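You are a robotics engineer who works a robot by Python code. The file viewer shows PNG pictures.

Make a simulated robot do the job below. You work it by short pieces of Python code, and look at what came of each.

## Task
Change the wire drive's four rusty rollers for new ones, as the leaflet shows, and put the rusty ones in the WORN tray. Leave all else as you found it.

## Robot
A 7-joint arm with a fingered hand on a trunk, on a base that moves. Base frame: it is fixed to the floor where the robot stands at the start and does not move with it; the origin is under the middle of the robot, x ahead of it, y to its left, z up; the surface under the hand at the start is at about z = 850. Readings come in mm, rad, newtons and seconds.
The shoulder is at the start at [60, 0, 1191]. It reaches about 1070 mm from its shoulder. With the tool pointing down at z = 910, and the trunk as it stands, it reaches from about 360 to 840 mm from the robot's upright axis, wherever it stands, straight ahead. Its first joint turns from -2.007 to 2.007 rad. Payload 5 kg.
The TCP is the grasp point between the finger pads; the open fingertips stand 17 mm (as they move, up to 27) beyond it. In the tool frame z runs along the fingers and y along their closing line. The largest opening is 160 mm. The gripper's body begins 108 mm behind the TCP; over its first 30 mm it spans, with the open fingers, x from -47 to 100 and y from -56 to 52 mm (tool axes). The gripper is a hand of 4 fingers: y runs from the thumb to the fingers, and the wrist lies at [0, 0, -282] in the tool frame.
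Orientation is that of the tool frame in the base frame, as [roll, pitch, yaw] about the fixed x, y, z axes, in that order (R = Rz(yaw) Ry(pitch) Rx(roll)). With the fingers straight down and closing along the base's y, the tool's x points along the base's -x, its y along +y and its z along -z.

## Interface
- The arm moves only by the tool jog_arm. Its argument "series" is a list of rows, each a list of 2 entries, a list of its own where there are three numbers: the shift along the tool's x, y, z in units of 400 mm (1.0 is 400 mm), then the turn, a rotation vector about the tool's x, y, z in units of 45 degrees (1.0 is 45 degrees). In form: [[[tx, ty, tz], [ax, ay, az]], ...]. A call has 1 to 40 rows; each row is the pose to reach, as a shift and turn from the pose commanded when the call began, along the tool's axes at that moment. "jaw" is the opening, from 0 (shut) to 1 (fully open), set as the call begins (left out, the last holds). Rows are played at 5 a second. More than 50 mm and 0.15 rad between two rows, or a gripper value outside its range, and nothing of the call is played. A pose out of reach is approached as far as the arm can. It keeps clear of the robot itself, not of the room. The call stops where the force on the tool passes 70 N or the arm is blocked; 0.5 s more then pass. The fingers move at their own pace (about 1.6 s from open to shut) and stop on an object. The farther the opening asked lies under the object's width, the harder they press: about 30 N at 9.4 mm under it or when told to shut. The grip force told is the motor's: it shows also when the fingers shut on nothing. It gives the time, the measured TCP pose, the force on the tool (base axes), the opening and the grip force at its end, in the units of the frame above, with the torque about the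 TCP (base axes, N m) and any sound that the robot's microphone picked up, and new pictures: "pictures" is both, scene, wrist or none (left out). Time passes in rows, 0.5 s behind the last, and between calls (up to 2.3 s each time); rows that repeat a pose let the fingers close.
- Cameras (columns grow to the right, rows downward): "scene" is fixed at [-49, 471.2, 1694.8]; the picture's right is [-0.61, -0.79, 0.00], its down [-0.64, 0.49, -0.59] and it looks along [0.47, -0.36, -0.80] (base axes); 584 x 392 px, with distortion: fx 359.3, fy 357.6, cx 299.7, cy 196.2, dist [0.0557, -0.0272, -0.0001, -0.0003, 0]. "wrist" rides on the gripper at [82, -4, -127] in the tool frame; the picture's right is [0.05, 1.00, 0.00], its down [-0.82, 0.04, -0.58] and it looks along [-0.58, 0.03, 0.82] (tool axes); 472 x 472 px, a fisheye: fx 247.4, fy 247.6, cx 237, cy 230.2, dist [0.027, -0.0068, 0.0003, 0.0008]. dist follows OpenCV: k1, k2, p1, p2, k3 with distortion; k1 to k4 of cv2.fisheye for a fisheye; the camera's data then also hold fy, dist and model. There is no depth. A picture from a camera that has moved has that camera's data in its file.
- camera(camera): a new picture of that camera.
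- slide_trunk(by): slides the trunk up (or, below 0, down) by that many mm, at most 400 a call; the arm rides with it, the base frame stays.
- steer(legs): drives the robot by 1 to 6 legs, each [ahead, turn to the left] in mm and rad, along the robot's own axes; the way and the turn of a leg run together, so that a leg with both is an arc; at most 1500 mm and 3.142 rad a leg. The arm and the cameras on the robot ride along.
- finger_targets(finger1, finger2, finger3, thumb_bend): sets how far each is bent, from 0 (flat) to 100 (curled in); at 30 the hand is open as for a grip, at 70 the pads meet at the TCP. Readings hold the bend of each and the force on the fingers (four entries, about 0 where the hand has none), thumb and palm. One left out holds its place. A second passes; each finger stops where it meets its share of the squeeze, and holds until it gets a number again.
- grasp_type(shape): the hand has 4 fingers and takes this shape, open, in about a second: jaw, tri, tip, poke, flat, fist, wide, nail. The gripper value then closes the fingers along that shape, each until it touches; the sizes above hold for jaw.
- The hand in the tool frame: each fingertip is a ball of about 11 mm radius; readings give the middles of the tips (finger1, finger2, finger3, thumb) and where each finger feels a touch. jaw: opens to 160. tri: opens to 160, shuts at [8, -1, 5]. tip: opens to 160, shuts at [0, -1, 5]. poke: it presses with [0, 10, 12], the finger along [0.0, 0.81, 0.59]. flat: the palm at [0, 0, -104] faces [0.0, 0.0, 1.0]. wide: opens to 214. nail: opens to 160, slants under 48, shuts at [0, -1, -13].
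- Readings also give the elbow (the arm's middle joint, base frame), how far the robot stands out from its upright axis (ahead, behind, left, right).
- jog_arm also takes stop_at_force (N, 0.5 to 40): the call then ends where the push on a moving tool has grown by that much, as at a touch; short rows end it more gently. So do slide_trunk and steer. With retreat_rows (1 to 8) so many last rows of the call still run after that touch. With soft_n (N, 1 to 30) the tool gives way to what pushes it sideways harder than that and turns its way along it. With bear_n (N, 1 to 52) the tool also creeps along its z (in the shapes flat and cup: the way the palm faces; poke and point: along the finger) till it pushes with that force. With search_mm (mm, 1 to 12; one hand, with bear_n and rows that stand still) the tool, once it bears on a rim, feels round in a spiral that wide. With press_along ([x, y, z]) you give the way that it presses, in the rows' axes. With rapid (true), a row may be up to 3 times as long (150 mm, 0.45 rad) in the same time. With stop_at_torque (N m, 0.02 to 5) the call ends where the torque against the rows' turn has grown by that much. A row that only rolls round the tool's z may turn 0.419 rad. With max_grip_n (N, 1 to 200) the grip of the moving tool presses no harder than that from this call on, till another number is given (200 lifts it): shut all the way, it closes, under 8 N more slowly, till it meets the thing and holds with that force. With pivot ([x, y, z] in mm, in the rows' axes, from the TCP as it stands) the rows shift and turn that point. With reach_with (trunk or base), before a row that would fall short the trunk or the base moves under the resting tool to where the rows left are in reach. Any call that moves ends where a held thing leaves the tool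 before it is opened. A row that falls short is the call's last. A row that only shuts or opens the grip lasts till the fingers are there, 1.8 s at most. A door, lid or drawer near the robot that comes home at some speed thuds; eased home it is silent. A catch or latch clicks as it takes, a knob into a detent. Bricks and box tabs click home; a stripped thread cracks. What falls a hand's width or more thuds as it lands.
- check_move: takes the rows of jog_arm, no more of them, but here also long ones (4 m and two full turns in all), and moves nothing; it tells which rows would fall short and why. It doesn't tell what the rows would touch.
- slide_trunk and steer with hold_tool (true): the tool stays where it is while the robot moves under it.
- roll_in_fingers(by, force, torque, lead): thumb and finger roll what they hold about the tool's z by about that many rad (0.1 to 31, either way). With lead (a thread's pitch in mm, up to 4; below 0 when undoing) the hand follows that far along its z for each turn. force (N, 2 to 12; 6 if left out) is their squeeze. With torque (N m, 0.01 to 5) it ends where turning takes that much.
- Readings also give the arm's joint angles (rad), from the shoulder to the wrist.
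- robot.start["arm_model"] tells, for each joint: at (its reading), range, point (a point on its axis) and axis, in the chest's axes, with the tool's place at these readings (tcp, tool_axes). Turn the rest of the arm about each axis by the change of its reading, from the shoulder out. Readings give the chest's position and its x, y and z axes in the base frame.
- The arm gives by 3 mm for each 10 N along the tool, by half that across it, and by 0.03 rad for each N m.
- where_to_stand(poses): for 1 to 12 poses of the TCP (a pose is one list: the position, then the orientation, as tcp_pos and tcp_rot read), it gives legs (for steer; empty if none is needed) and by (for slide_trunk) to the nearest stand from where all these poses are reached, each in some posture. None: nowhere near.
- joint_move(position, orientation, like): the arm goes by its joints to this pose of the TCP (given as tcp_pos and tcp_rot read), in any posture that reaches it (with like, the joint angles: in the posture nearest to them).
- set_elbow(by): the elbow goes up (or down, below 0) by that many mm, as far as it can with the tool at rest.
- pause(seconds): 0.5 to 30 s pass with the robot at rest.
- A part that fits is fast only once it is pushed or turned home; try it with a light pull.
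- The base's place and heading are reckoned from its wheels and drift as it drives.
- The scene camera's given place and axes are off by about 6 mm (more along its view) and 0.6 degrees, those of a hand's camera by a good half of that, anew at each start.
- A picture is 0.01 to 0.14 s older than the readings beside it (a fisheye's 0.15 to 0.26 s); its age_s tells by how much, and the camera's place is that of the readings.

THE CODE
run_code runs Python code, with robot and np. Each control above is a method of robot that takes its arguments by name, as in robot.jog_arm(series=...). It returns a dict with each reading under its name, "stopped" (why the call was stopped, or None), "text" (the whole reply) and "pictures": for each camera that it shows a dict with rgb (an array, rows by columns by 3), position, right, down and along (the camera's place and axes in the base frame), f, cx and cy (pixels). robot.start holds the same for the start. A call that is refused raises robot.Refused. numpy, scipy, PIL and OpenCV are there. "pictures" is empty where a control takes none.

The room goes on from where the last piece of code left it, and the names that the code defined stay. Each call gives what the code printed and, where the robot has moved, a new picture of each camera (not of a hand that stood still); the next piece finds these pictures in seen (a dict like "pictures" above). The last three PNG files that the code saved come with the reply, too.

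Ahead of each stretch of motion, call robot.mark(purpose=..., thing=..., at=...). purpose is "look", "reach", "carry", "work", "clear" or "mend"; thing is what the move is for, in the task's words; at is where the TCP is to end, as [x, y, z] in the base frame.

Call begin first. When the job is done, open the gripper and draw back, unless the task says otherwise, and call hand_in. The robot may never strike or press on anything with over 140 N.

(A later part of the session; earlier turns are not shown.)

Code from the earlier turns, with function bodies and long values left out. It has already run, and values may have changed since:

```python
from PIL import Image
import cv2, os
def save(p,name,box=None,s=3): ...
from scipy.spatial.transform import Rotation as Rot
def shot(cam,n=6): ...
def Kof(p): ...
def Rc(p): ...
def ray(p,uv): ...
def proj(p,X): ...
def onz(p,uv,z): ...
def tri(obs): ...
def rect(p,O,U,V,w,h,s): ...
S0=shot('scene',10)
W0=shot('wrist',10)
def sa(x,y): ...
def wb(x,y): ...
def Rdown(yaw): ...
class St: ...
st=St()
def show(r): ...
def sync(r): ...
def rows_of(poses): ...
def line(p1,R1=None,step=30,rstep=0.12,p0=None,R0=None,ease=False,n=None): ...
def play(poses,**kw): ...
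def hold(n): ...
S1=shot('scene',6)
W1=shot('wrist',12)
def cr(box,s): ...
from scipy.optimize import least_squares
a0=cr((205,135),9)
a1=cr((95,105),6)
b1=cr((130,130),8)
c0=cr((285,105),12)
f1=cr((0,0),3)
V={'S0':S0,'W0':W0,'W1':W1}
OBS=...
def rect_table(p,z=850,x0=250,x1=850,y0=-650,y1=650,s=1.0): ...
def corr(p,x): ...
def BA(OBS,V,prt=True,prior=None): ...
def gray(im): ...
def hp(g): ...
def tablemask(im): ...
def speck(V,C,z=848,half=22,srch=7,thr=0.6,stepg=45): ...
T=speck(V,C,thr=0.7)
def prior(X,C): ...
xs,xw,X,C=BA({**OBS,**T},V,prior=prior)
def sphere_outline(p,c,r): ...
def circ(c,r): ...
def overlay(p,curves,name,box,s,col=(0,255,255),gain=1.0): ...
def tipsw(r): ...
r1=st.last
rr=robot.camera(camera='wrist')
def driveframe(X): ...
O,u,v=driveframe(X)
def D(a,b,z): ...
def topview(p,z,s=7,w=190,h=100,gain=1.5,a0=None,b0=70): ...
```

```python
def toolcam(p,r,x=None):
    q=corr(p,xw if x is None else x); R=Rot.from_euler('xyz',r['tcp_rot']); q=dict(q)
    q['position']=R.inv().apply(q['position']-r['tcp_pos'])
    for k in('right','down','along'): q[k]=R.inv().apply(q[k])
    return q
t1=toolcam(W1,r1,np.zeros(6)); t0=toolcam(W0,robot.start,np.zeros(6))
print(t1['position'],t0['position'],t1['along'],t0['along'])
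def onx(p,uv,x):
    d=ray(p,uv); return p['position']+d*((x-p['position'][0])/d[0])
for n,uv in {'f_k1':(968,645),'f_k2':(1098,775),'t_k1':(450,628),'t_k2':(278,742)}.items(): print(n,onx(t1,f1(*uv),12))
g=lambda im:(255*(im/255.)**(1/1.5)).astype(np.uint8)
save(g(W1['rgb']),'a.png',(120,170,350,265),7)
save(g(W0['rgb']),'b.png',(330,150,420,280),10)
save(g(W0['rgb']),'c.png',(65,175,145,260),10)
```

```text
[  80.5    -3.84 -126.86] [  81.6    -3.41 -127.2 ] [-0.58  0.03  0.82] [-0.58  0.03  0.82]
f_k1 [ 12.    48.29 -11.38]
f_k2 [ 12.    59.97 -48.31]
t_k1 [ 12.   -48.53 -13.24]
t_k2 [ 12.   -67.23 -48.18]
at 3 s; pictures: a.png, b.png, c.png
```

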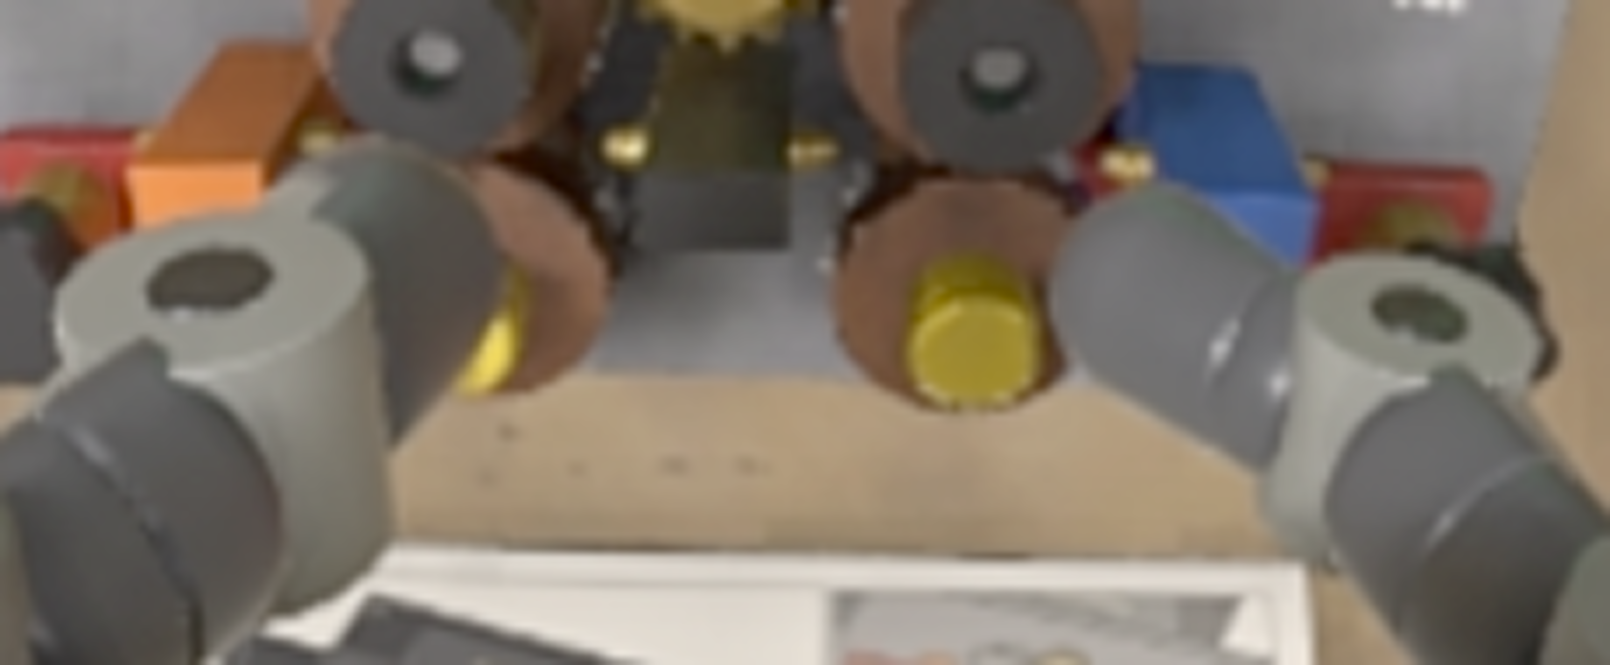

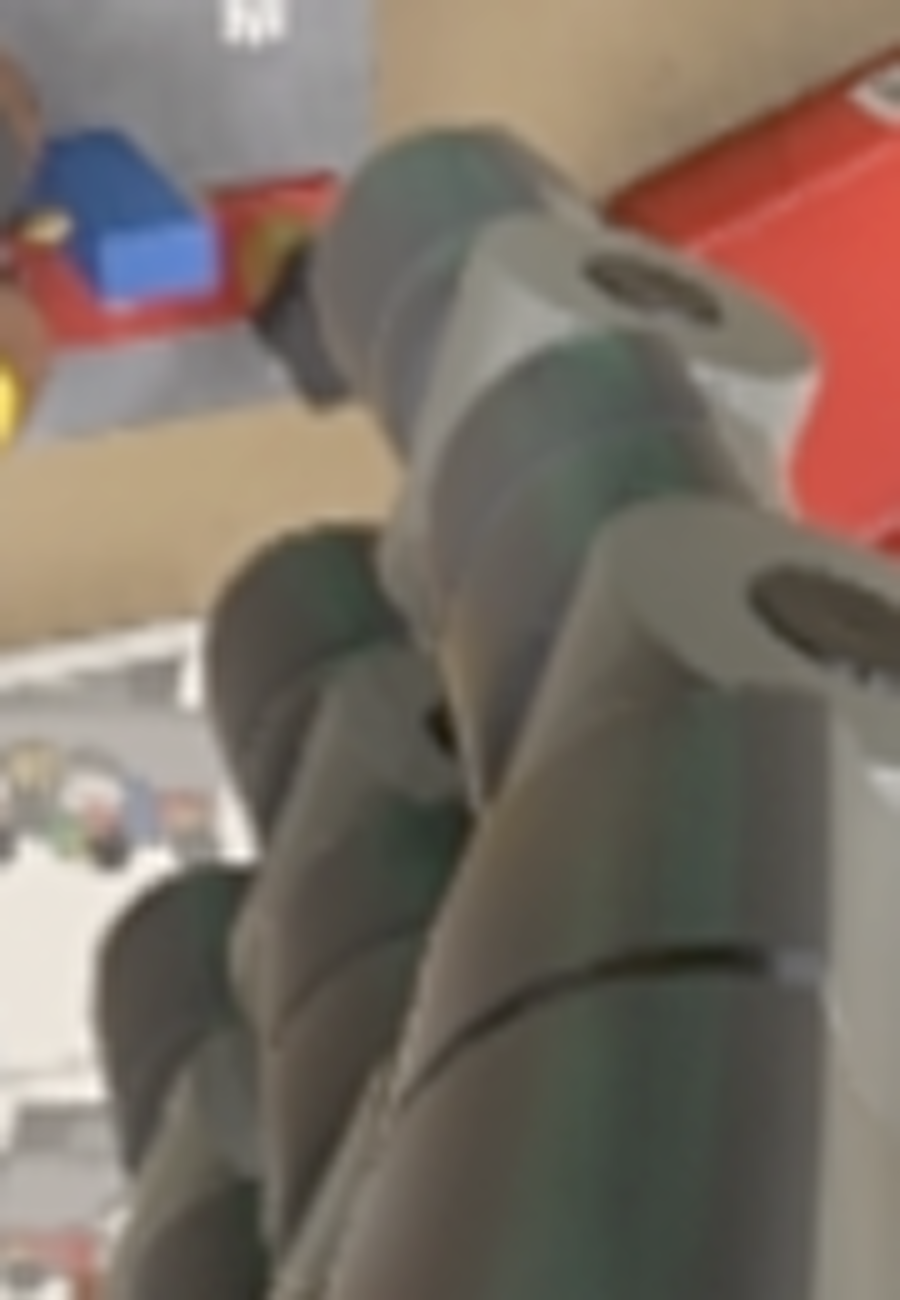

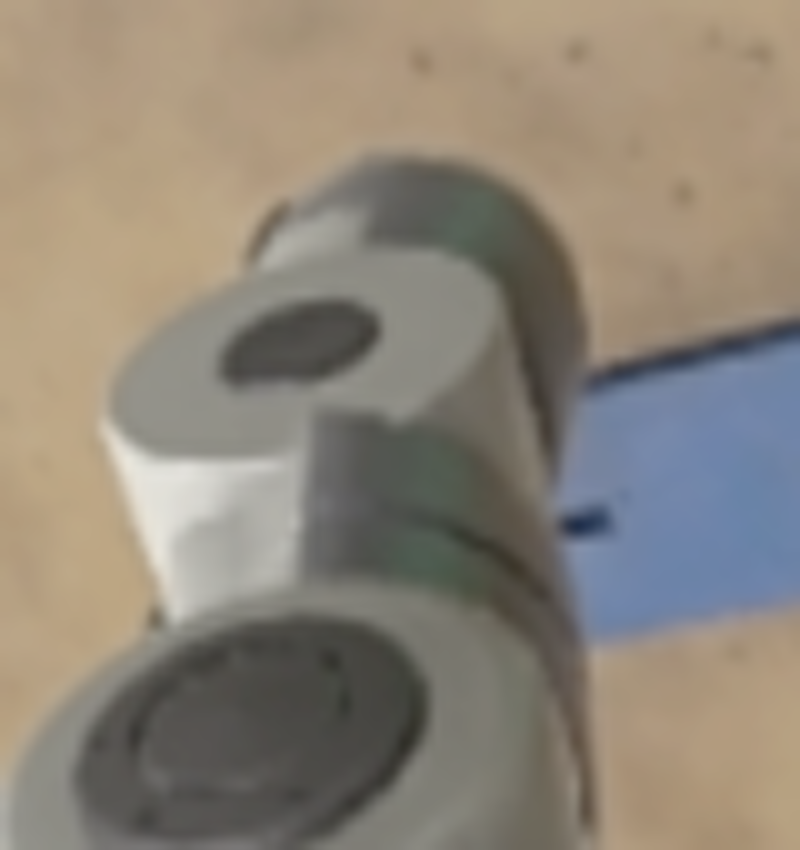

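```python
MOUNT_P=np.array([81.6,-3.5,-127.1]); 
Rm=Rot.from_matrix(Rot.from_euler('xyz',robot.start['tcp_rot']).inv().as_matrix()@Rc(robot.start['pictures']['wrist']))
def toolpose(p):
    R=Rot.from_matrix(Rc(p))*Rm.inv(); return p['position']-R.apply(MOUNT_P),R
print(toolpose(W0)[0],toolpose(W1)[0],(toolpose(W1)[1]*Rdown(0).inv()).as_euler('xyz',degrees=True))
k1=cr((120,170),7);k2=cr((330,150),10);k3=cr((65,175),10);k4=cr((340,40),12)
SIL=[('W1',[0,27.8,5.9],0,[k1(*q) for q in [(1052,290),(1065,245),(1100,207),(1145,184),(1060,325),(1085,358)]]),
('W1',[0,-35.8,4.1],1,[k1(*q) for q in [(505,270),(490,222),(460,178),(420,145),(380,136),(500,310)]]),
('W0',[30,90.3,7.1],0,[k2(*q) for q in [(312,275),(325,212),(360,162),(415,130),(460,126),(322,330)]]),
('W0',[0,90.3,7.1],0,[k2(*q) for q in [(205,650),(218,595),(260,548),(320,525),(212,710)]]),
('W0',[-30,90.3,7.1],0,[k2(*q) for q in [(97,1000),(110,935),(150,888),(205,865),(103,1070)]]),
('W0',[0,-92.3,4.3],1,[k3(*q) for q in [(588,330),(575,265),(530,200),(470,165),(400,153),(580,400)]])]
def silres(x,rad):
    out=[]
    for v,c,k,uv in SIL:
        p=corr(V[v],x); tp,R=toolpose(V[v]); cw=tp+R.apply(c)-p['position']; d=ray(p,uv)
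        out.append(np.linalg.norm(np.cross(d,cw),axis=1)-rad[k])
    return out
s=least_squares(lambda x:np.r_[np.concatenate(silres(x[:6],x[6:]))/.4,x[:3]/2.5,x[3:6]/.004,(x[6:]-11)/1],np.r_[np.zeros(6),11,11])
print(s.x[:3],np.degrees(s.x[3:6]),s.x[6:]); print(*silres(s.x[:6],s.x[6:]),sep='\n')
```

```text
[ 414.5  -171.61 1166.8 ] [ 455.84  -59.37 1020.67] [-0.28  0.15 14.8 ]
[ 2.72  5.94 -6.93] [ 0.34 -1.05 -0.19] [ 8.15 10.11]
[-2.67 -2.87 -1.21  1.59 -1.81 -0.34]
[-3.68 -4.04 -2.12  0.88  2.84 -2.53]
[0.25 0.01 0.28 0.97 1.45 0.79]
[-0.02 -0.18 -0.12  0.51  0.84]
[ 0.31 -0.53 -0.61  0.12  2.79]
[2.29 1.39 0.53 0.16 0.59 3.56]
at 3 s; pictures: none, as the robot has not moved
```

```python
r=robot.pause(seconds=0.5); print(r['text'])
W1b=shot('wrist',3); print(toolpose(W1b)[0], np.abs(W1b['rgb'].astype(int)-W1['rgb']).mean())
save(g(S1['rgb']),'a.png',(290,90,370,175),12)
```

```text
time_s: 3.7
tcp_pos: [454.5, -59.4, 1021.0]
tcp_rot: [-3.137, -0.002, -2.883]
contact_force: [-1.0, 0.6, -0.5]
mean force: [0.09, 0.24, -0.35]
ft_torque: [-0.02, -0.02, 0.02]
width: 41.2
gripper_force: 0.1
shape: tip
bend: [1.0, 60.0, 1.0, 60.0]
finger forces: [0.0, 0.0, 0.0, 0.0, 0.0, 0.0]
fingertips: [[30.2, 124.4, -14.9], [-0.2, 30.1, 6.4], [-29.9, 125.3, -14.7], [1.6, -33.1, 3.5]]
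joint angles: [-0.091, 0.175, -0.251, 2.229, -0.169, 0.866, -2.257]
elbow: [166.4, -0.6, 1565.4]
trunk travel left (down, up): [-800.0, 190.0]
robot x, y, heading: [-0.8, -3.1, 0.0]
stands out: [516.0, 302.0, 345.0, 345.0]
chest position: [0.0, 0.2, 1191.4]
chest axes: [[1.0, 0.0, 0.0], [0.0, 1.0, -0.0001], [0.0, 0.0001, 1.0]]
[ 455.74  -59.5  1020.74] 4.1361183927032465
at 4 s; pictures: scene, wrist, a.png
```

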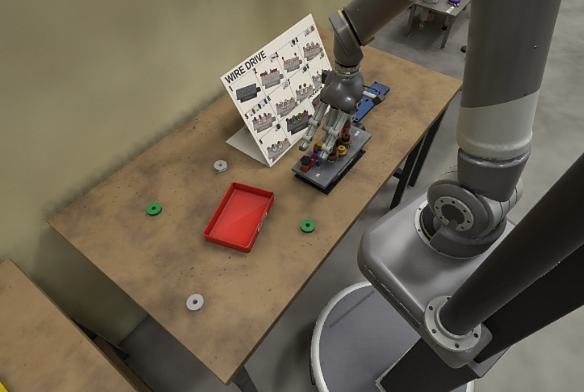

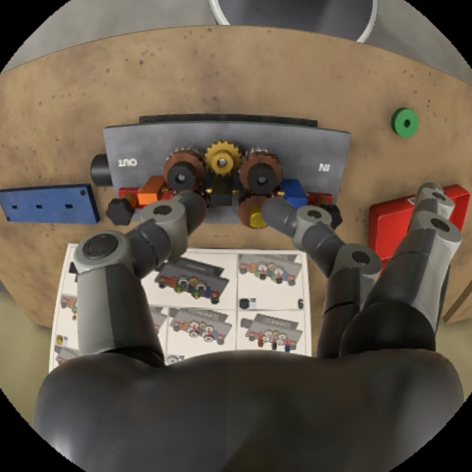

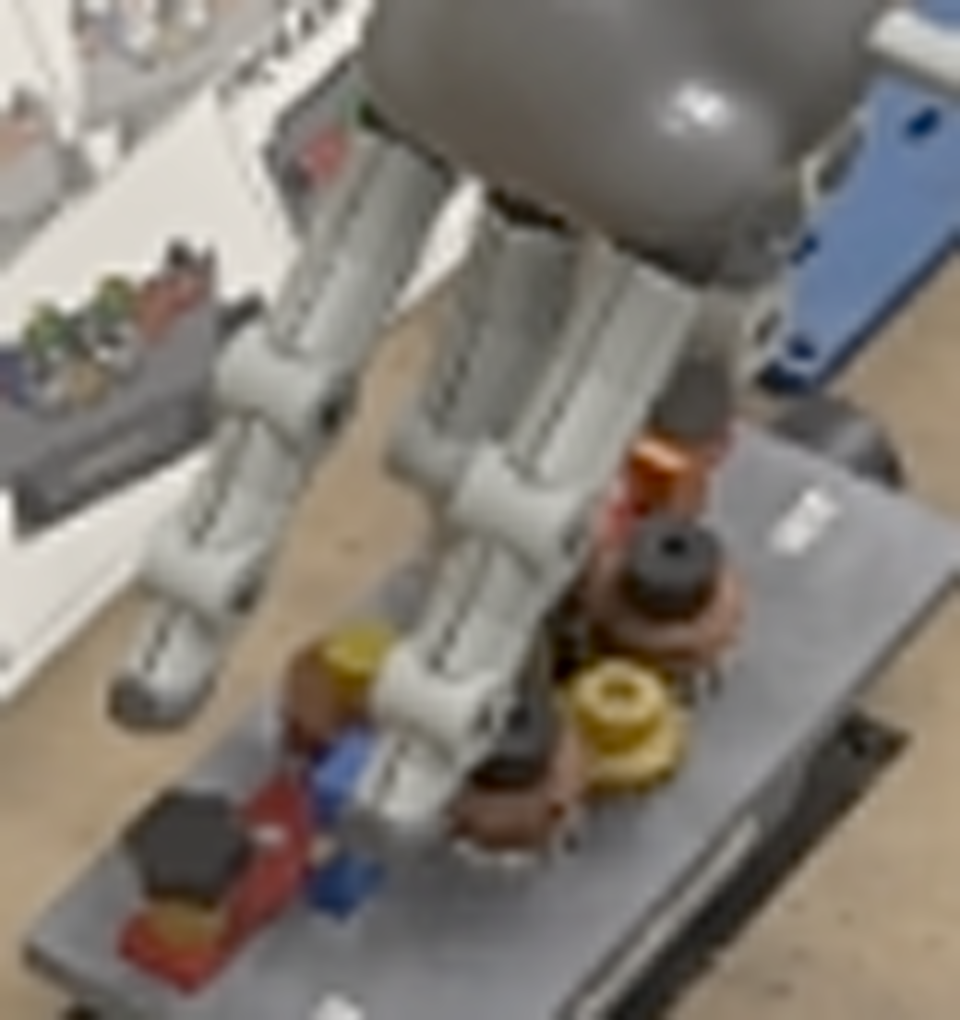

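```python
r1=r; W1b=shot('wrist',10)
def track(pa,pb,uv,h=7,sr=3):
    A=cv2.resize(gray(pa['rgb']),None,fx=4,fy=4,interpolation=cv2.INTER_CUBIC);B=cv2.resize(gray(pb['rgb']),None,fx=4,fy=4,interpolation=cv2.INTER_CUBIC)
    x,y=int(round(uv[0]*4+1.5)),int(round(uv[1]*4+1.5));h*=4;sr*=4
    m=cv2.matchTemplate(B[y-h-sr:y+h+sr+1,x-h-sr:x+h+sr+1],A[y-h:y+h+1,x-h:x+h+1],cv2.TM_CCOEFF_NORMED);a,b=np.unravel_index(m.argmax(),m.shape)
    return np.array([b-sr,a-sr])/4,m.max()
for n in OBS:
    if 'W1' in OBS[n]: print(n,track(W1,W1b,OBS[n]['W1']))
save(g(W1b['rgb']),'a.png',(120,170,350,265),7)
```

```text
blkOUT (array([-0.75,  0.  ]), np.float32(0.98552233))
blkIN (array([-0.5 , -0.25]), np.float32(0.98073316))
brass (array([-0.5 , -0.25]), np.float32(0.9687085))
yelIN (array([-0.5 , -0.25]), np.float32(0.6384143))
pON (array([-1.  , -0.25]), np.float32(0.99009883))
pIN (array([ 0.25, -0.25]), np.float32(0.9821329))
or1 (array([-0.75,  0.  ]), np.float32(0.9946358))
or2 (array([-0.5 ,  0.75]), np.float32(0.7822134))
bl1 (array([-0.5 , -0.25]), np.float32(0.9593082))
ce1 (array([1.25, 1.25]), np.float32(0.73391503))
IN (array([-0.25, -0.25]), np.float32(0.9902173))
OUT (array([-0.75, -0.25]), np.float32(0.993481))
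hole (array([-0.75, -0.25]), np.float32(0.99339825))
hole2 (array([-0.75, -0.25]), np.float32(0.99561524))
at 4 s; pictures: a.png
```

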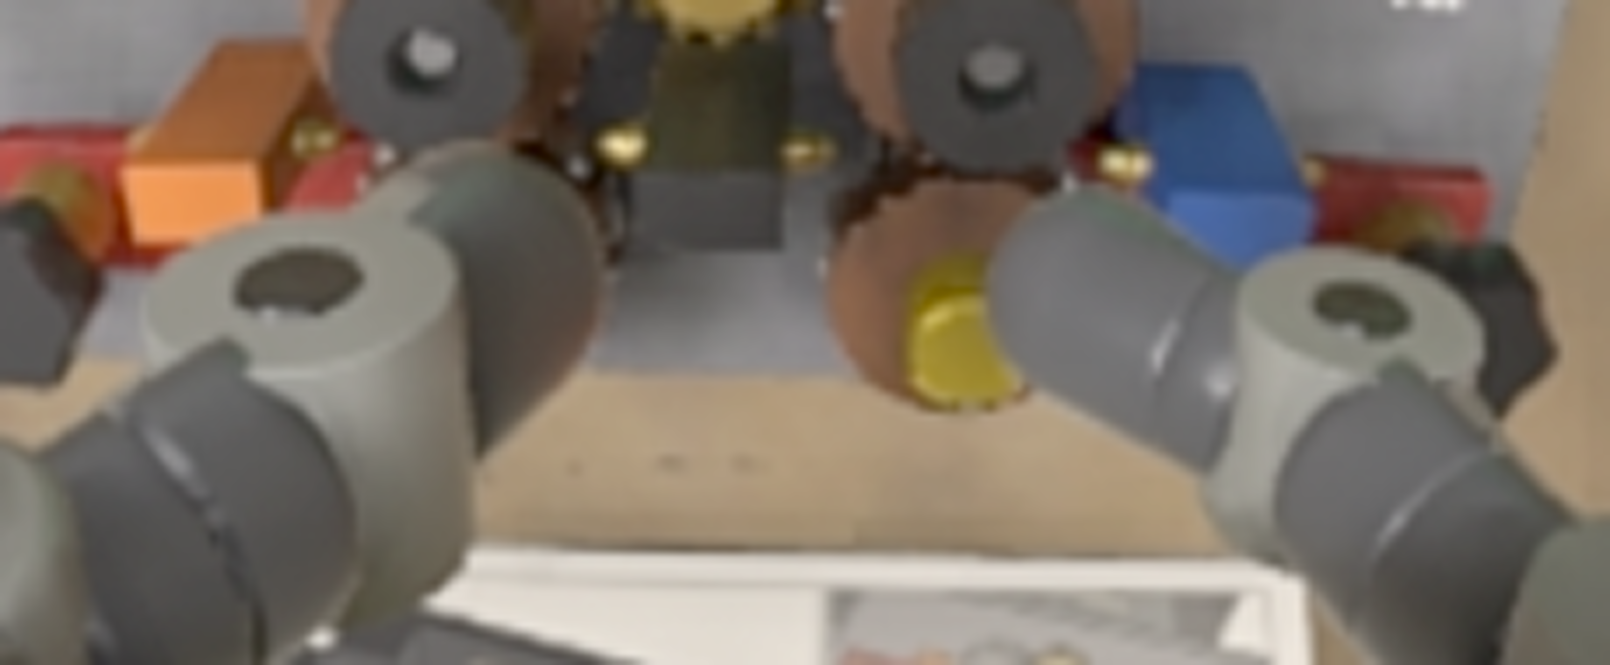

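```python
sh={'blkOUT':(-.65,-.1),'blkIN':(-.5,-.2),'brass':(-.5,-.2),'yelIN':(-.55,-.15),'pON':(-.9,-.25),'pIN':(0,-.25),'or1':(-.75,-.1),'or2':(-.7,-.1),'bl1':(-.4,-.2),'ce1':(-.6,-.1),'IN':(-.25,-.25),'OUT':(-.75,-.2),'hole':(-.75,-.2),'hole2':(-.75,-.2)}
for n in sh: OBS[n]['W1']=tuple(np.array(OBS[n]['W1'])+sh[n])
V['W1']=W1b
SIL[0]=('W1',[0,30.2,6.4],0,[k1(*q) for q in [(987,280),(1000,238),(1035,203),(1075,187),(997,322),(1025,360)]])
SIL[1]=('W1',[0,-33,3.7],1,[k1(*q) for q in [(604,270),(592,220),(560,175),(515,150),(475,148),(592,320)]])
s=least_squares(lambda x:np.r_[np.concatenate(silres(x[:6],x[6:]))/.4,x[:3]/2.5,x[3:6]/.004,(x[6:]-11)/1],np.r_[np.zeros(6),11,11])
print(s.x[:3],np.degrees(s.x[3:6]),s.x[6:]); print(*silres(s.x[:6],s.x[6:]),sep='\n')
t1=toolcam(W1b,r1,s.x[:6])
overlay(t1,[sphere_outline(t1,np.array(c,float),s.x[6+k]) for v_,c,k,_ in SIL[:2]],'a.png',(120,170,350,265),7,gain=1.4)
```

```text
[4.02 1.02 0.68] [-0.08 -1.53 -0.18] [12.55 14.49]
[ 2.31  2.41  1.63  0.52  1.16 -0.58]
[-0.16  0.25  0.41  0.02 -0.9  -1.27]
[-0.1   0.06 -0.12 -0.68 -1.42 -0.55]
[-0.47  0.11  0.01 -0.59 -1.19]
[-1.   -0.13  0.1  -0.14 -1.11]
[ 1.01  1.04  0.58 -0.24 -1.08  0.9 ]
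at 4 s; pictures: a.png
```

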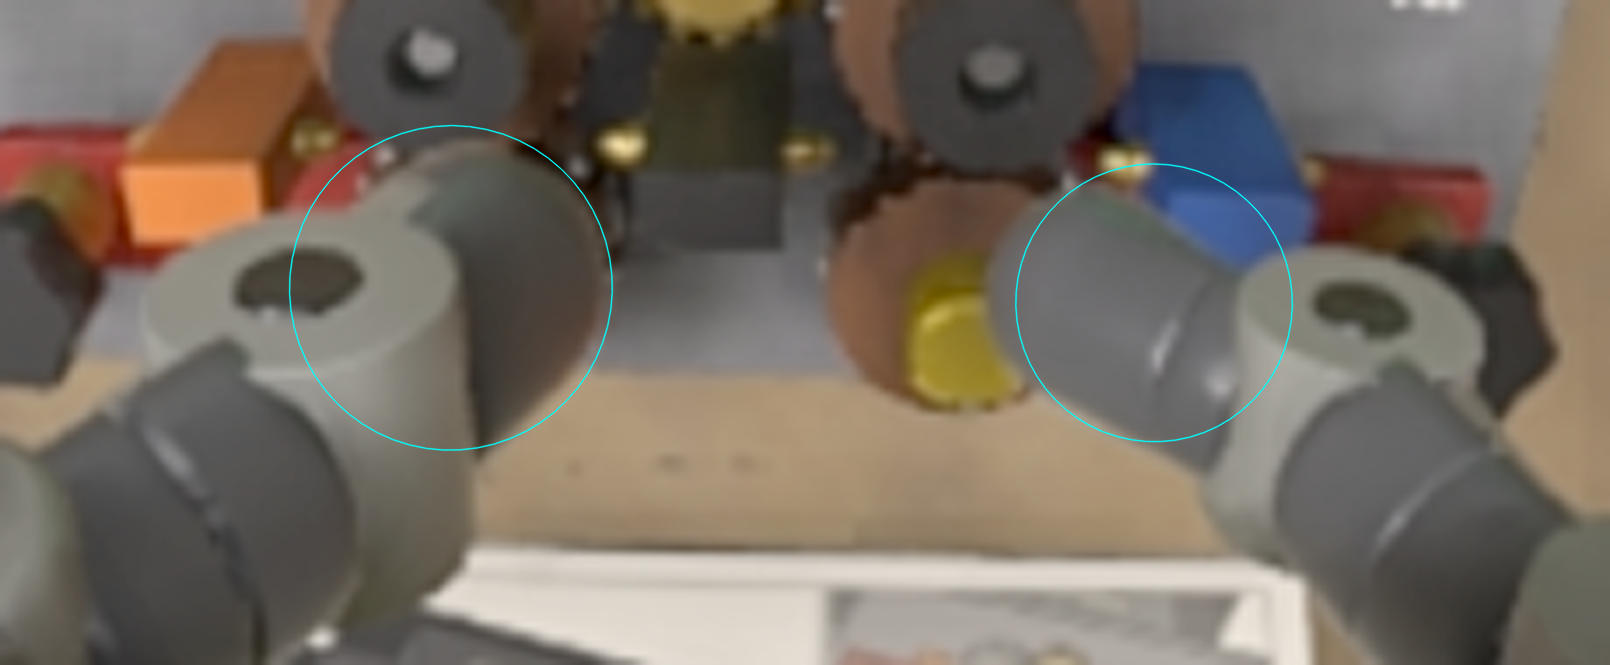

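```python
xs,xw,X,C=BA({**OBS,**speck(V,{k:corr(V[k],xs if k[0]=='S' else xw) for k in V},z=845,thr=0.7)},V,prior=prior,prt=False)
print(xs[:3],xw[:3],np.degrees(xw[3:])); O,u,v=driveframe(X); print(O,X['blkIN'],X['blkOUT'])
YAW=float(np.degrees(np.arctan2(v[1],v[0])))
PC=np.array([0,-1.3,5.0])   # pinch centre in the tool frame
def tcp_for(P,R): return np.array(P,float)-R.apply(PC)
R0=Rdown(YAW); tgt=tcp_for([*X['blkIN'][:2],970],R0)
robot.mark(purpose='reach',thing='black cap on the IN drive roller',at=list(map(float,tcp_for([*X['blkIN'][:2],946],R0))))
r=play(line(tgt,R0,step=20,ease=True)+[(tgt,R0)]*2,jaw=0.25); print(r['fingertips']); r2=r
W2=shot('wrist',6); print(toolpose(W2)[0])
save(g(W2['rgb']),'a.png',(110,100,350,270),6)
```

```text
[ 0.53  5.32 -3.84] [ 2.7   0.06 -0.89] [-0.31 -0.45  0.02]
[464.04 -70.42   0.  ] [454.31 -35.62 949.77] [ 473.77 -105.21  949.78]
t 5.0 pos [455.3 -34.6 974.5] rpy [ 0.03 -0.17 15.73] F [ 0.6 -0.5  0.1] T [ 0.02  0.   -0.02] w 41.9 gf 0.1 ff [0.0, 0.1, 0.0, 0.0, 0.0, 0.0] stop None
   | mean force: [0.41, 0.22, 0.25]
   | joints allow a turn about the tool's z of: [6.283, -0.873]
[[30.2, 124.4, -14.9], [-0.2, 30.1, 6.4], [-29.9, 125.3, -14.7], [1.6, -33.1, 3.5]]
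[455.7  -35.28 974.41]
at 5 s; pictures: scene, wrist, a.png
```

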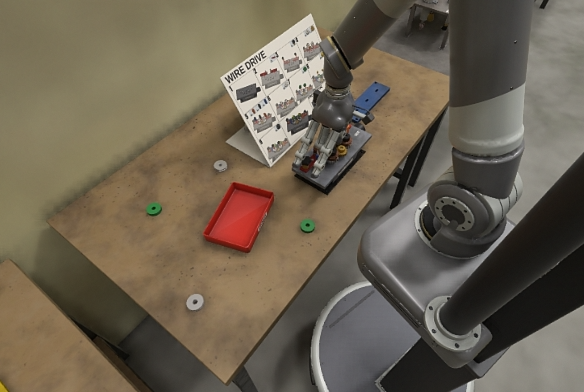

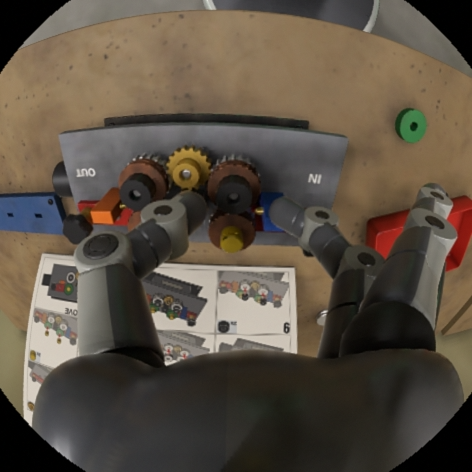

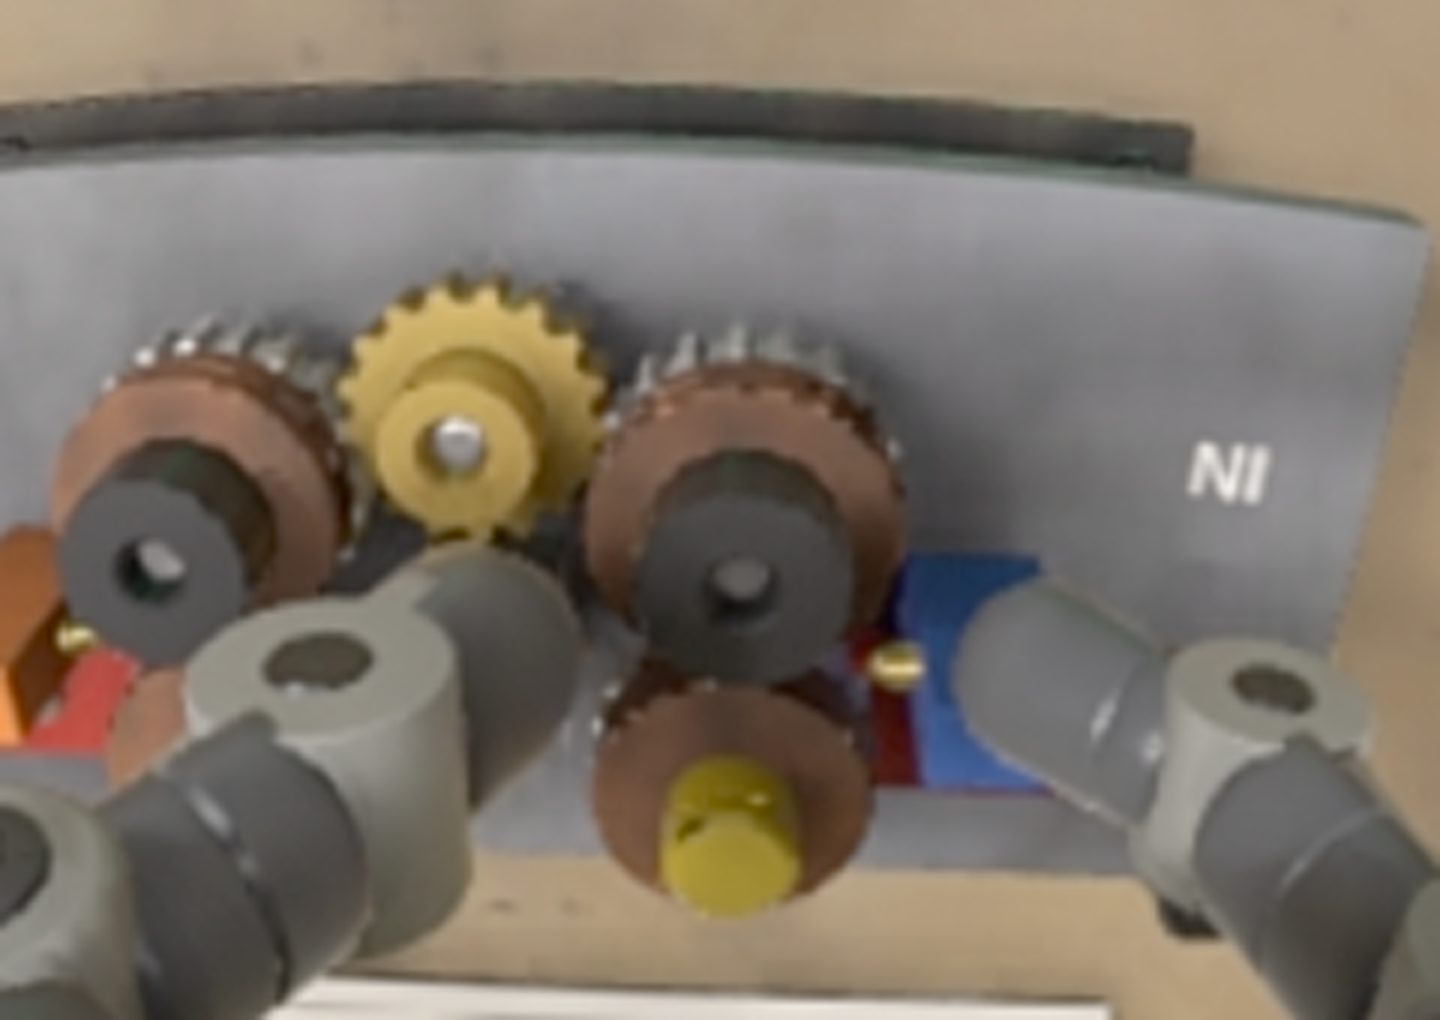

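```python
w2=cr((110,100),6); V['W2']=W2
for n,uv in {'blkOUT':(152,569),'blkIN':(743,585),'brass':(455,448),'yelIN':(729,864),'pIN':(1430,228),'IN':(1229,473)}.items(): OBS[n]['W2']=w2(*uv)
SIL[0]=('W2',[0,30.2,6.4],0,[w2(*q) for q in [(955,672),(966,632),(995,597),(1030,582),(965,712),(990,745)]])
SIL[1]=('W2',[0,-33,3.7],1,[w2(*q) for q in [(578,650),(568,605),(540,567),(500,547),(465,546),(568,695)]])
s=least_squares(lambda x:np.r_[np.concatenate(silres(x[:6],x[6:]))/.4,x[:3]/2.5,x[3:6]/.004,(x[6:]-11)/1],np.r_[np.zeros(6),11,11])
print(s.x[:3],np.degrees(s.x[3:6]),s.x[6:]); print(*silres(s.x[:6],s.x[6:]),sep='\n')
t2=toolcam(W2,r2,s.x[:6])
overlay(t2,[sphere_outline(t2,np.array(c,float),s.x[6+k]) for v_,c,k,_ in SIL[:2]],'a.png',(120,170,350,265),7,gain=1.4)
T=speck(V,{k:corr(V[k],xs if k[0]=='S' else xw) for k in V},z=846,thr=0.7);print(len(T))
xs,xw,X,C=BA({**OBS,**T},V,prior=prior); print(np.mean([X[n][2] for n in T]))
```

```text
[-0.88  3.69 -4.23] [ 0.26 -0.31  0.1 ] [10.3  12.47]
[-0.13 -0.27 -0.14 -0.1  -0.27 -0.19]
[-0.36  0.08  0.46  0.42  0.03 -0.94]
[0.24 0.36 0.44 0.46 0.27 0.1 ]
[-0.14  0.11  0.   -0.14 -0.15]
[-0.33 -0.38 -0.45 -0.41  1.  ]
[ 0.24  0.1  -0.09 -0.27 -0.1   0.65]
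25
scene [ 0.5   5.96 -4.28] [ 0.03  0.16 -0.08] wrist [ 2.22  0.42 -0.73] [-0.39 -0.53  0.03]
blkOUT [ 475.14 -106.01  949.23] {'W0': [np.float64(0.0), np.float64(0.4)], 'W1': [np.float64(-0.0), np.float64(-0.2)], 'S0': [np.float64(-0.1), np.float64(0.1)], 'W2': [np.float64(0.0), np.float64(0.0)]}
blkIN [455.57 -36.29 949.23] {'W0': [np.float64(0.2), np.float64(0.1)], 'W1': [np.float64(-0.1), np.float64(-0.2)], 'S0': [np.float64(0.1), np.float64(0.1)], 'W2': [np.float64(0.0), np.float64(0.1)]}
brass [455.62 -73.79 934.98] {'W0': [np.float64(0.1), np.float64(-0.1)], 'W1': [np.float64(-0.2), np.float64(-0.1)], 'S0': [np.float64(0.1), np.float64(0.2)], 'W2': [np.float64(0.0), np.float64(0.1)]}
yelIN [494.96 -25.52 949.79] {'W0': [np.float64(0.0), np.float64(0.1)], 'W1': [np.float64(0.1), np.float64(0.3)], 'S0': [np.float64(0.0), np.float64(-0.1)], 'W2': [np.float64(-0.1), np.float64(-0.3)]}
yelOUT [514.5  -94.92 949.79] {'W0': [np.float64(0.0), np.float64(0.1)], 'S0': [np.float64(0.1), np.float64(0.1)]}
pON [ 460.78 -206.68  905.53] {'W0': [np.float64(-0.1), np.float64(0.4)], 'W1': [np.float64(0.2), np.float64(-0.3)], 'S0': [np.float64(-0.1), np.float64(-0.5)]}
pIN [390.97  43.39 904.64] {'W0': [np.float64(0.1), np.float64(-0.2)], 'W1': [np.float64(-0.3), np.float64(-0.6)], 'S0': [np.float64(-0.9), np.float64(-0.3)], 'W2': [np.float64(0.1), np.float64(0.3)]}
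or1 [ 501.36 -143.83  949.21] {'W0': [np.float64(0.1), np.float64(-0.1)], 'W1': [np.float64(-0.1), np.float64(0.0)], 'S0': [np.float64(-0.2), np.float64(0.2)]}
or2 [ 495.12 -124.59  950.52] {'W0': [np.float64(-0.2), np.float64(0.1)], 'W1': [np.float64(0.3), np.float64(0.0)], 'S0': [np.float64(0.8), np.float64(-0.1)]}
bl1 [458.31   9.92 949.76] {'W0': [np.float64(-0.3), np.float64(-0.2)], 'W1': [np.float64(0.1), np.float64(0.4)], 'S0': [np.float64(0.5), np.float64(0.4)]}
ce1 [491.58 -73.66 952.76] {'W0': [np.float64(0.1), np.float64(0.3)], 'W1': [np.float64(-0.0), np.float64(-0.2)]}
IN [435.52  30.94 907.38] {'W0': [np.float64(-0.0), np.float64(-0.1)], 'W1': [np.float64(-0.2), np.float64(0.1)], 'S0': [np.float64(-0.1), np.float64(-0.2)], 'W2': [np.float64(0.2), np.float64(-0.1)]}
OUT [ 492.15 -172.92  907.38] {'W0': [np.float64(0.0), np.float64(-0.0)], 'W1': [np.float64(-0.1), np.float64(-0.0)], 'S0': [np.float64(-0.2), np.float64(-0.0)]}
knobOUT [ 534.29 -163.98  943.8 ] {'W0': [np.float64(-0.0), np.float64(-0.0)], 'S0': [np.float64(-0.0), np.float64(-0.0)]}
hole [ 611.61 -289.88  858.89] {'W0': [np.float64(0.0), np.float64(0.1)], 'W1': [np.float64(0.0), np.float64(-0.1)], 'S0': [np.float64(0.1), np.float64(-0.0)]}
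hole2 [ 578.86 -260.57  859.77] {'W0': [np.float64(-0.0), np.float64(-0.0)], 'W1': [np.float64(0.0), np.float64(0.0)], 'S0': [np.float64(0.0), np.float64(-0.0)]}
844.5112286972267
at 5 s; pictures: a.png
```

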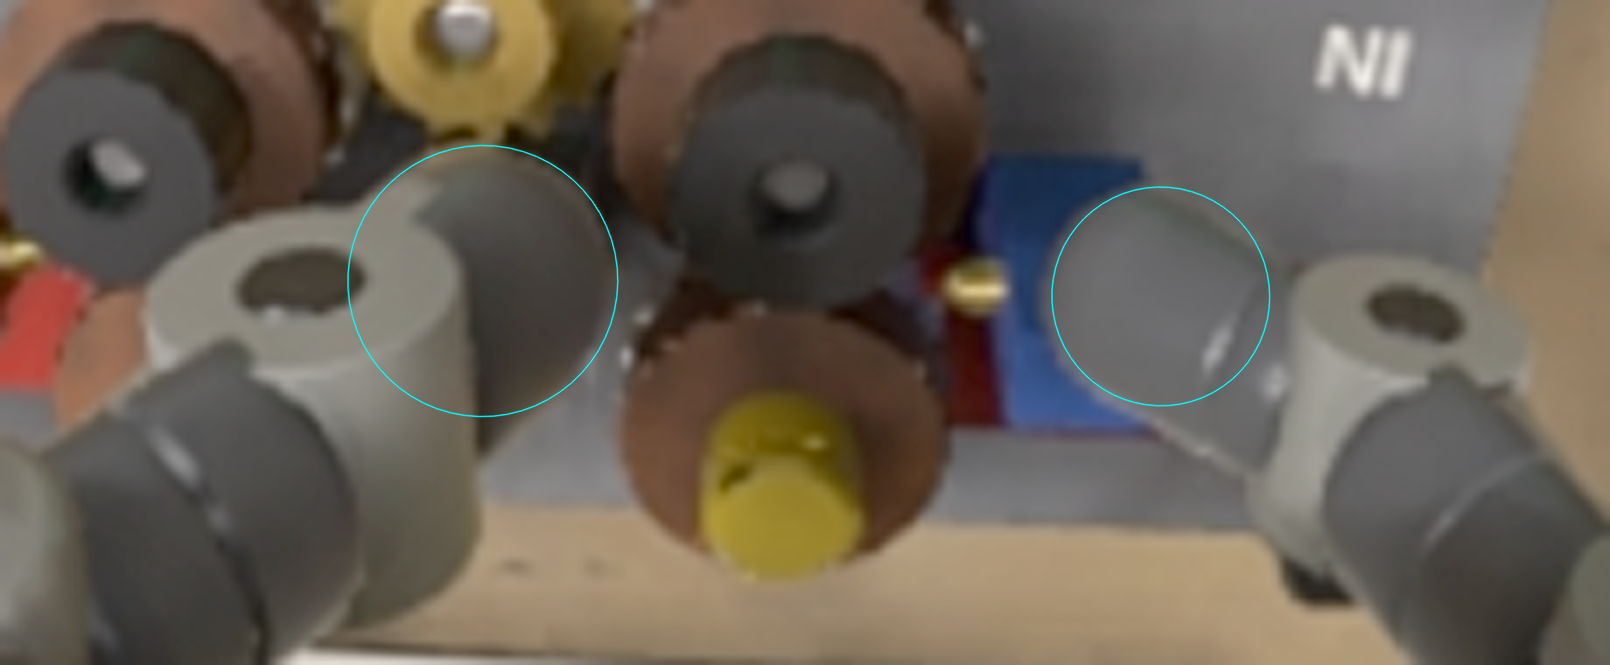

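```python
RAD=[10.5,12.5]
def prior(X,C):
    z=np.array([X[n][2] for n in X if n.startswith('_t')])
    out=[(z-z.mean())/0.2,[(z.mean()-ZT[0])/ZT[1],(X['blkIN'][2]-X['blkOUT'][2])/.2,(X['yelIN'][2]-X['yelOUT'][2])/.2,(X['IN'][2]-X['OUT'][2])/.2]]
    for v_,c,k,uv in SIL:
        p=C[v_]; tp,R=TP[v_]; cw=tp+R.apply(c)-p['position']; out.append((np.linalg.norm(np.cross(RAYC[(v_,tuple(c))]@Rc(p).T,cw),axis=1)-RAD[k])/0.9)
    return np.concatenate(out)
ZT=[850,5]
TP={k:toolpose(V[k]) for k in V if k[0]=='W'}
RAYC={(v_,tuple(c)):ray(V[v_],uv)@Rc(V[v_]) for v_,c,k,uv in SIL}
xs,xw,X,C=BA({**OBS,**T},V,prior=prior); print(np.mean([X[n][2] for n in T]))
print(*silres(xw,RAD),sep='\n')
O,u,v=driveframe(X)
Image.fromarray(np.vstack([topview(C['W2'],X['blkIN'][2]),topview(C['W2'],X['brass'][2])])).save('a.png')
```

```text
scene [ 1.25  3.86 -4.8 ] [0.12 0.23 0.05] wrist [-0.09  1.21 -4.1 ] [-0.53 -0.65  0.12]
blkOUT [ 475.08 -108.85  952.69] {'W0': [np.float64(0.0), np.float64(0.4)], 'W1': [np.float64(-0.0), np.float64(-0.2)], 'S0': [np.float64(-0.0), np.float64(0.1)], 'W2': [np.float64(0.0), np.float64(0.0)]}
blkIN [455.66 -39.09 952.68] {'W0': [np.float64(0.2), np.float64(0.1)], 'W1': [np.float64(-0.1), np.float64(-0.2)], 'S0': [np.float64(0.1), np.float64(0.1)], 'W2': [np.float64(0.0), np.float64(0.1)]}
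brass [455.66 -76.58 938.43] {'W0': [np.float64(0.1), np.float64(-0.1)], 'W1': [np.float64(-0.1), np.float64(-0.1)], 'S0': [np.float64(0.1), np.float64(0.2)], 'W2': [np.float64(0.1), np.float64(0.1)]}
yelIN [495.09 -28.4  953.3 ] {'W0': [np.float64(-0.0), np.float64(0.1)], 'W1': [np.float64(0.1), np.float64(0.3)], 'S0': [np.float64(0.1), np.float64(-0.1)], 'W2': [np.float64(-0.1), np.float64(-0.3)]}
yelOUT [514.49 -97.82 953.3 ] {'W0': [np.float64(0.0), np.float64(0.1)], 'S0': [np.float64(0.1), np.float64(0.1)]}
pON [ 460.63 -209.52  908.86] {'W0': [np.float64(-0.1), np.float64(0.4)], 'W1': [np.float64(0.2), np.float64(-0.3)], 'S0': [np.float64(-0.1), np.float64(-0.5)]}
pIN [391.38  40.7  907.99] {'W0': [np.float64(0.1), np.float64(-0.2)], 'W1': [np.float64(-0.3), np.float64(-0.6)], 'S0': [np.float64(-0.9), np.float64(-0.3)], 'W2': [np.float64(0.1), np.float64(0.3)]}
or1 [ 501.23 -146.73  952.7 ] {'W0': [np.float64(0.1), np.float64(-0.1)], 'W1': [np.float64(-0.1), np.float64(0.0)], 'S0': [np.float64(-0.1), np.float64(0.2)]}
or2 [ 495.02 -127.47  954.02] {'W0': [np.float64(-0.2), np.float64(0.1)], 'W1': [np.float64(0.3), np.float64(0.0)], 'S0': [np.float64(0.8), np.float64(-0.1)]}
bl1 [458.51   7.12 953.19] {'W0': [np.float64(-0.3), np.float64(-0.2)], 'W1': [np.float64(0.1), np.float64(0.4)], 'S0': [np.float64(0.5), np.float64(0.4)]}
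ce1 [491.53 -76.54 956.37] {'W0': [np.float64(0.1), np.float64(0.3)], 'W1': [np.float64(-0.0), np.float64(-0.1)]}
IN [435.87  28.17 910.81] {'W0': [np.float64(-0.0), np.float64(-0.1)], 'W1': [np.float64(-0.2), np.float64(0.1)], 'S0': [np.float64(-0.1), np.float64(-0.2)], 'W2': [np.float64(0.2), np.float64(-0.1)]}
OUT [ 492.07 -175.83  910.81] {'W0': [np.float64(0.0), np.float64(-0.0)], 'W1': [np.float64(-0.1), np.float64(-0.0)], 'S0': [np.float64(-0.2), np.float64(-0.0)]}
knobOUT [ 534.2  -166.97  947.27] {'W0': [np.float64(-0.0), np.float64(-0.0)], 'S0': [np.float64(-0.0), np.float64(-0.0)]}
hole [ 611.58 -293.25  862.4 ] {'W0': [np.float64(0.0), np.float64(0.1)], 'W1': [np.float64(0.0), np.float64(-0.1)], 'S0': [np.float64(0.0), np.float64(-0.1)]}
hole2 [ 578.83 -263.81  863.25] {'W0': [np.float64(-0.0), np.float64(-0.0)], 'W1': [np.float64(0.0), np.float64(0.0)], 'S0': [np.float64(0.0), np.float64(-0.0)]}
847.7455492708789
[-0.11 -0.19 -0.06 -0.06 -0.37 -0.44]
[-0.46  0.11  0.61  0.66  0.3  -1.18]
[0.66 0.79 0.79 0.62 0.25 0.41]
[ 0.17  0.42  0.22 -0.12  0.07]
[-0.1  -0.19 -0.4  -0.56  1.15]
[ 0.02  0.04  0.03 -0.    0.26  0.3 ]
at 5 s; pictures: a.png
```

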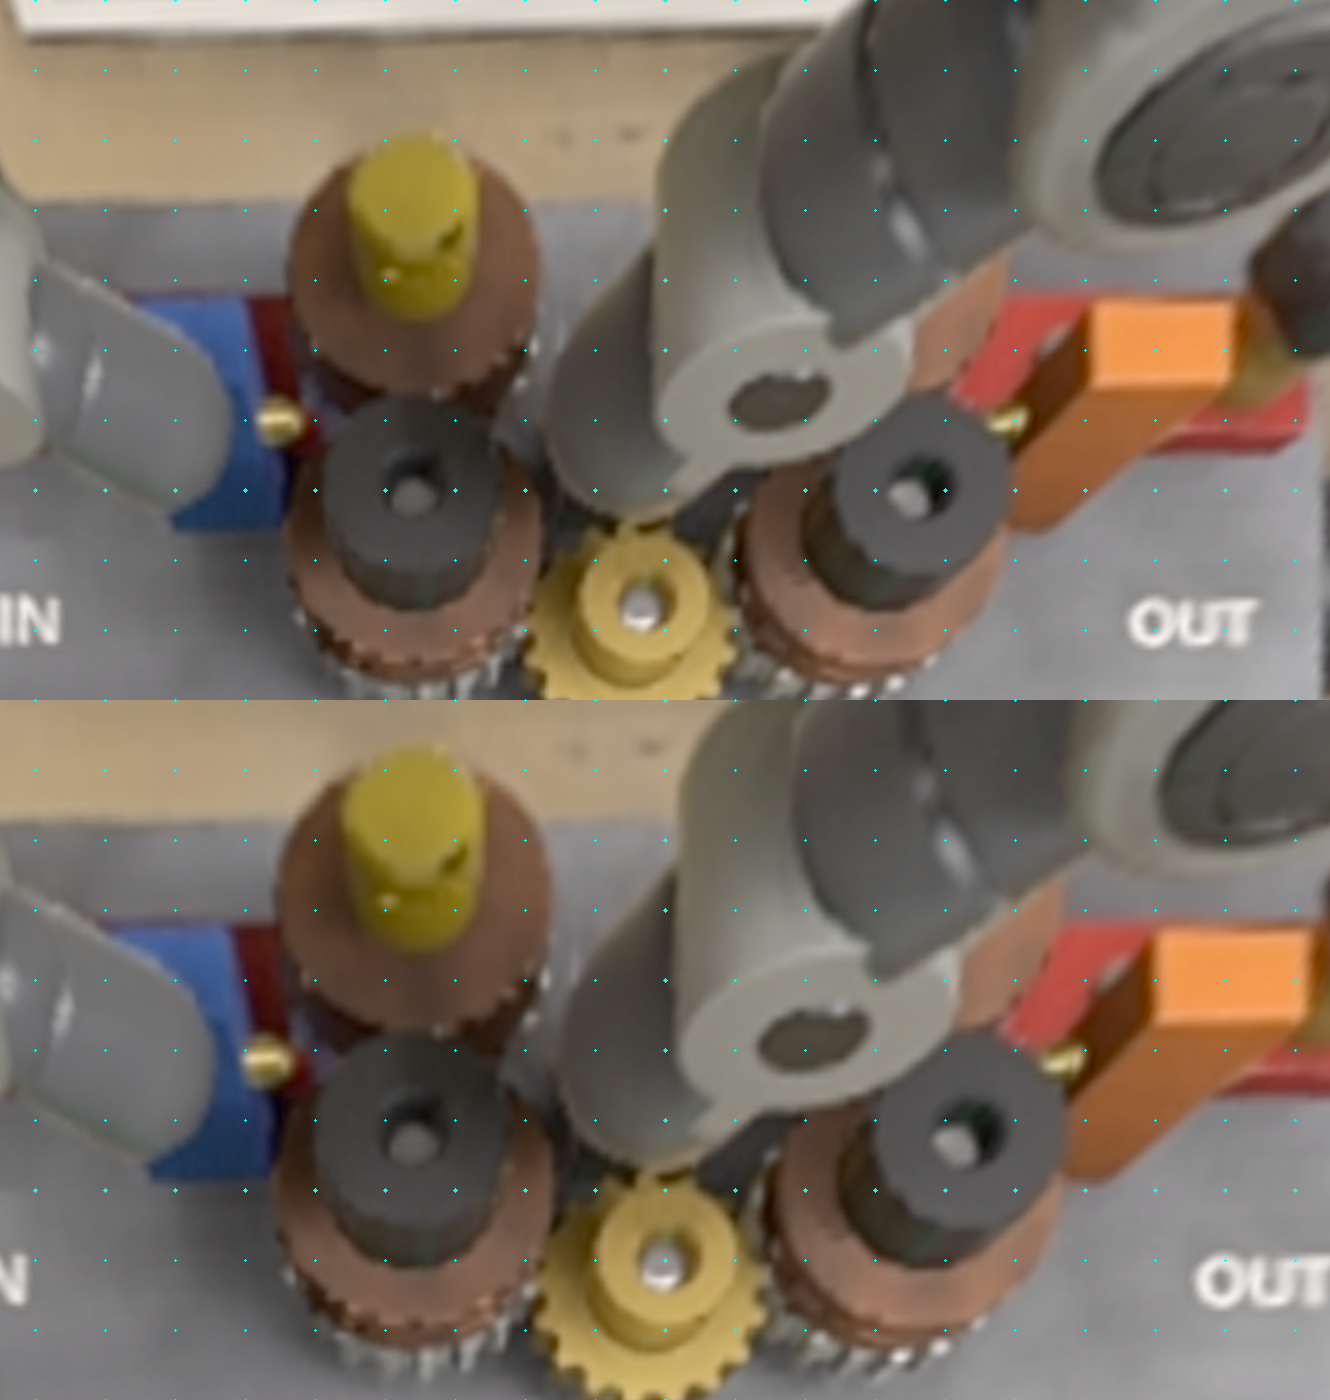

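```python
PC=np.array([0,-0.4,0.0]); YAW=float(np.degrees(np.arctan2(v[1],v[0])));print(YAW)
R0=Rdown(YAW-2); xy=X['blkIN'][:2]
p1=tcp_for([*xy,963],R0); p2=tcp_for([*xy,950],R0)
r=play(line(p1,R0,step=5)+line(p2,R0,p0=p1,R0=R0,step=0.9),jaw=36/160,stop_at_force=2.5); print(r['fingertips'],r['text'][-400:])
W3=shot('wrist',4); save(g(W3['rgb']),'a.png',(110,100,350,270),6)
```

```text
15.584108707032387
t 7.5 pos [455.6 -37.3 960.7] rpy [-0.03 -0.11 13.44] F [0.4 0.1 0.9] T [0.   0.02 0.01] w 36.3 gf 0.1 ff [0.0, 0.1, 0.1, 0.0, 0.6, 0.0] stop stopped in row 10: the force on the tool changed by as much as was asked; the commanded pose now lies on the row's line, as far along as the tool got
   | touch: [-, -, -, [2.3, -33.5, 19.1]]
   | joints allow a turn about the tool's z of: [6.283, -1.571]
   | stopped in row 10: the force on the tool changed by as much as was asked; the commanded pose now lies on the row's line, as far along as the tool got
[[30.1, 124.3, -15.8], [-0.3, 28.1, 5.9], [-30.3, 121.6, -11.6], [0.4, -30.7, 4.0]] f: [6.283, -1.571]
trunk travel left (down, up): [-800.0, 190.0]
robot x, y, heading: [-0.8, -3.1, 0.0]
stands out: [514.0, 302.0, 345.0, 345.0]
chest position: [0.0, 0.2, 1191.4]
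chest axes: [[1.0, 0.0, 0.0], [0.0, 1.0, -0.0001], [0.0, 0.0001, 1.0]]
stopped in row 10: the force on the tool changed by as much as was asked; the commanded pose now lies on the row's line, as far along as the tool got
at 7 s; pictures: scene, wrist, a.png
```

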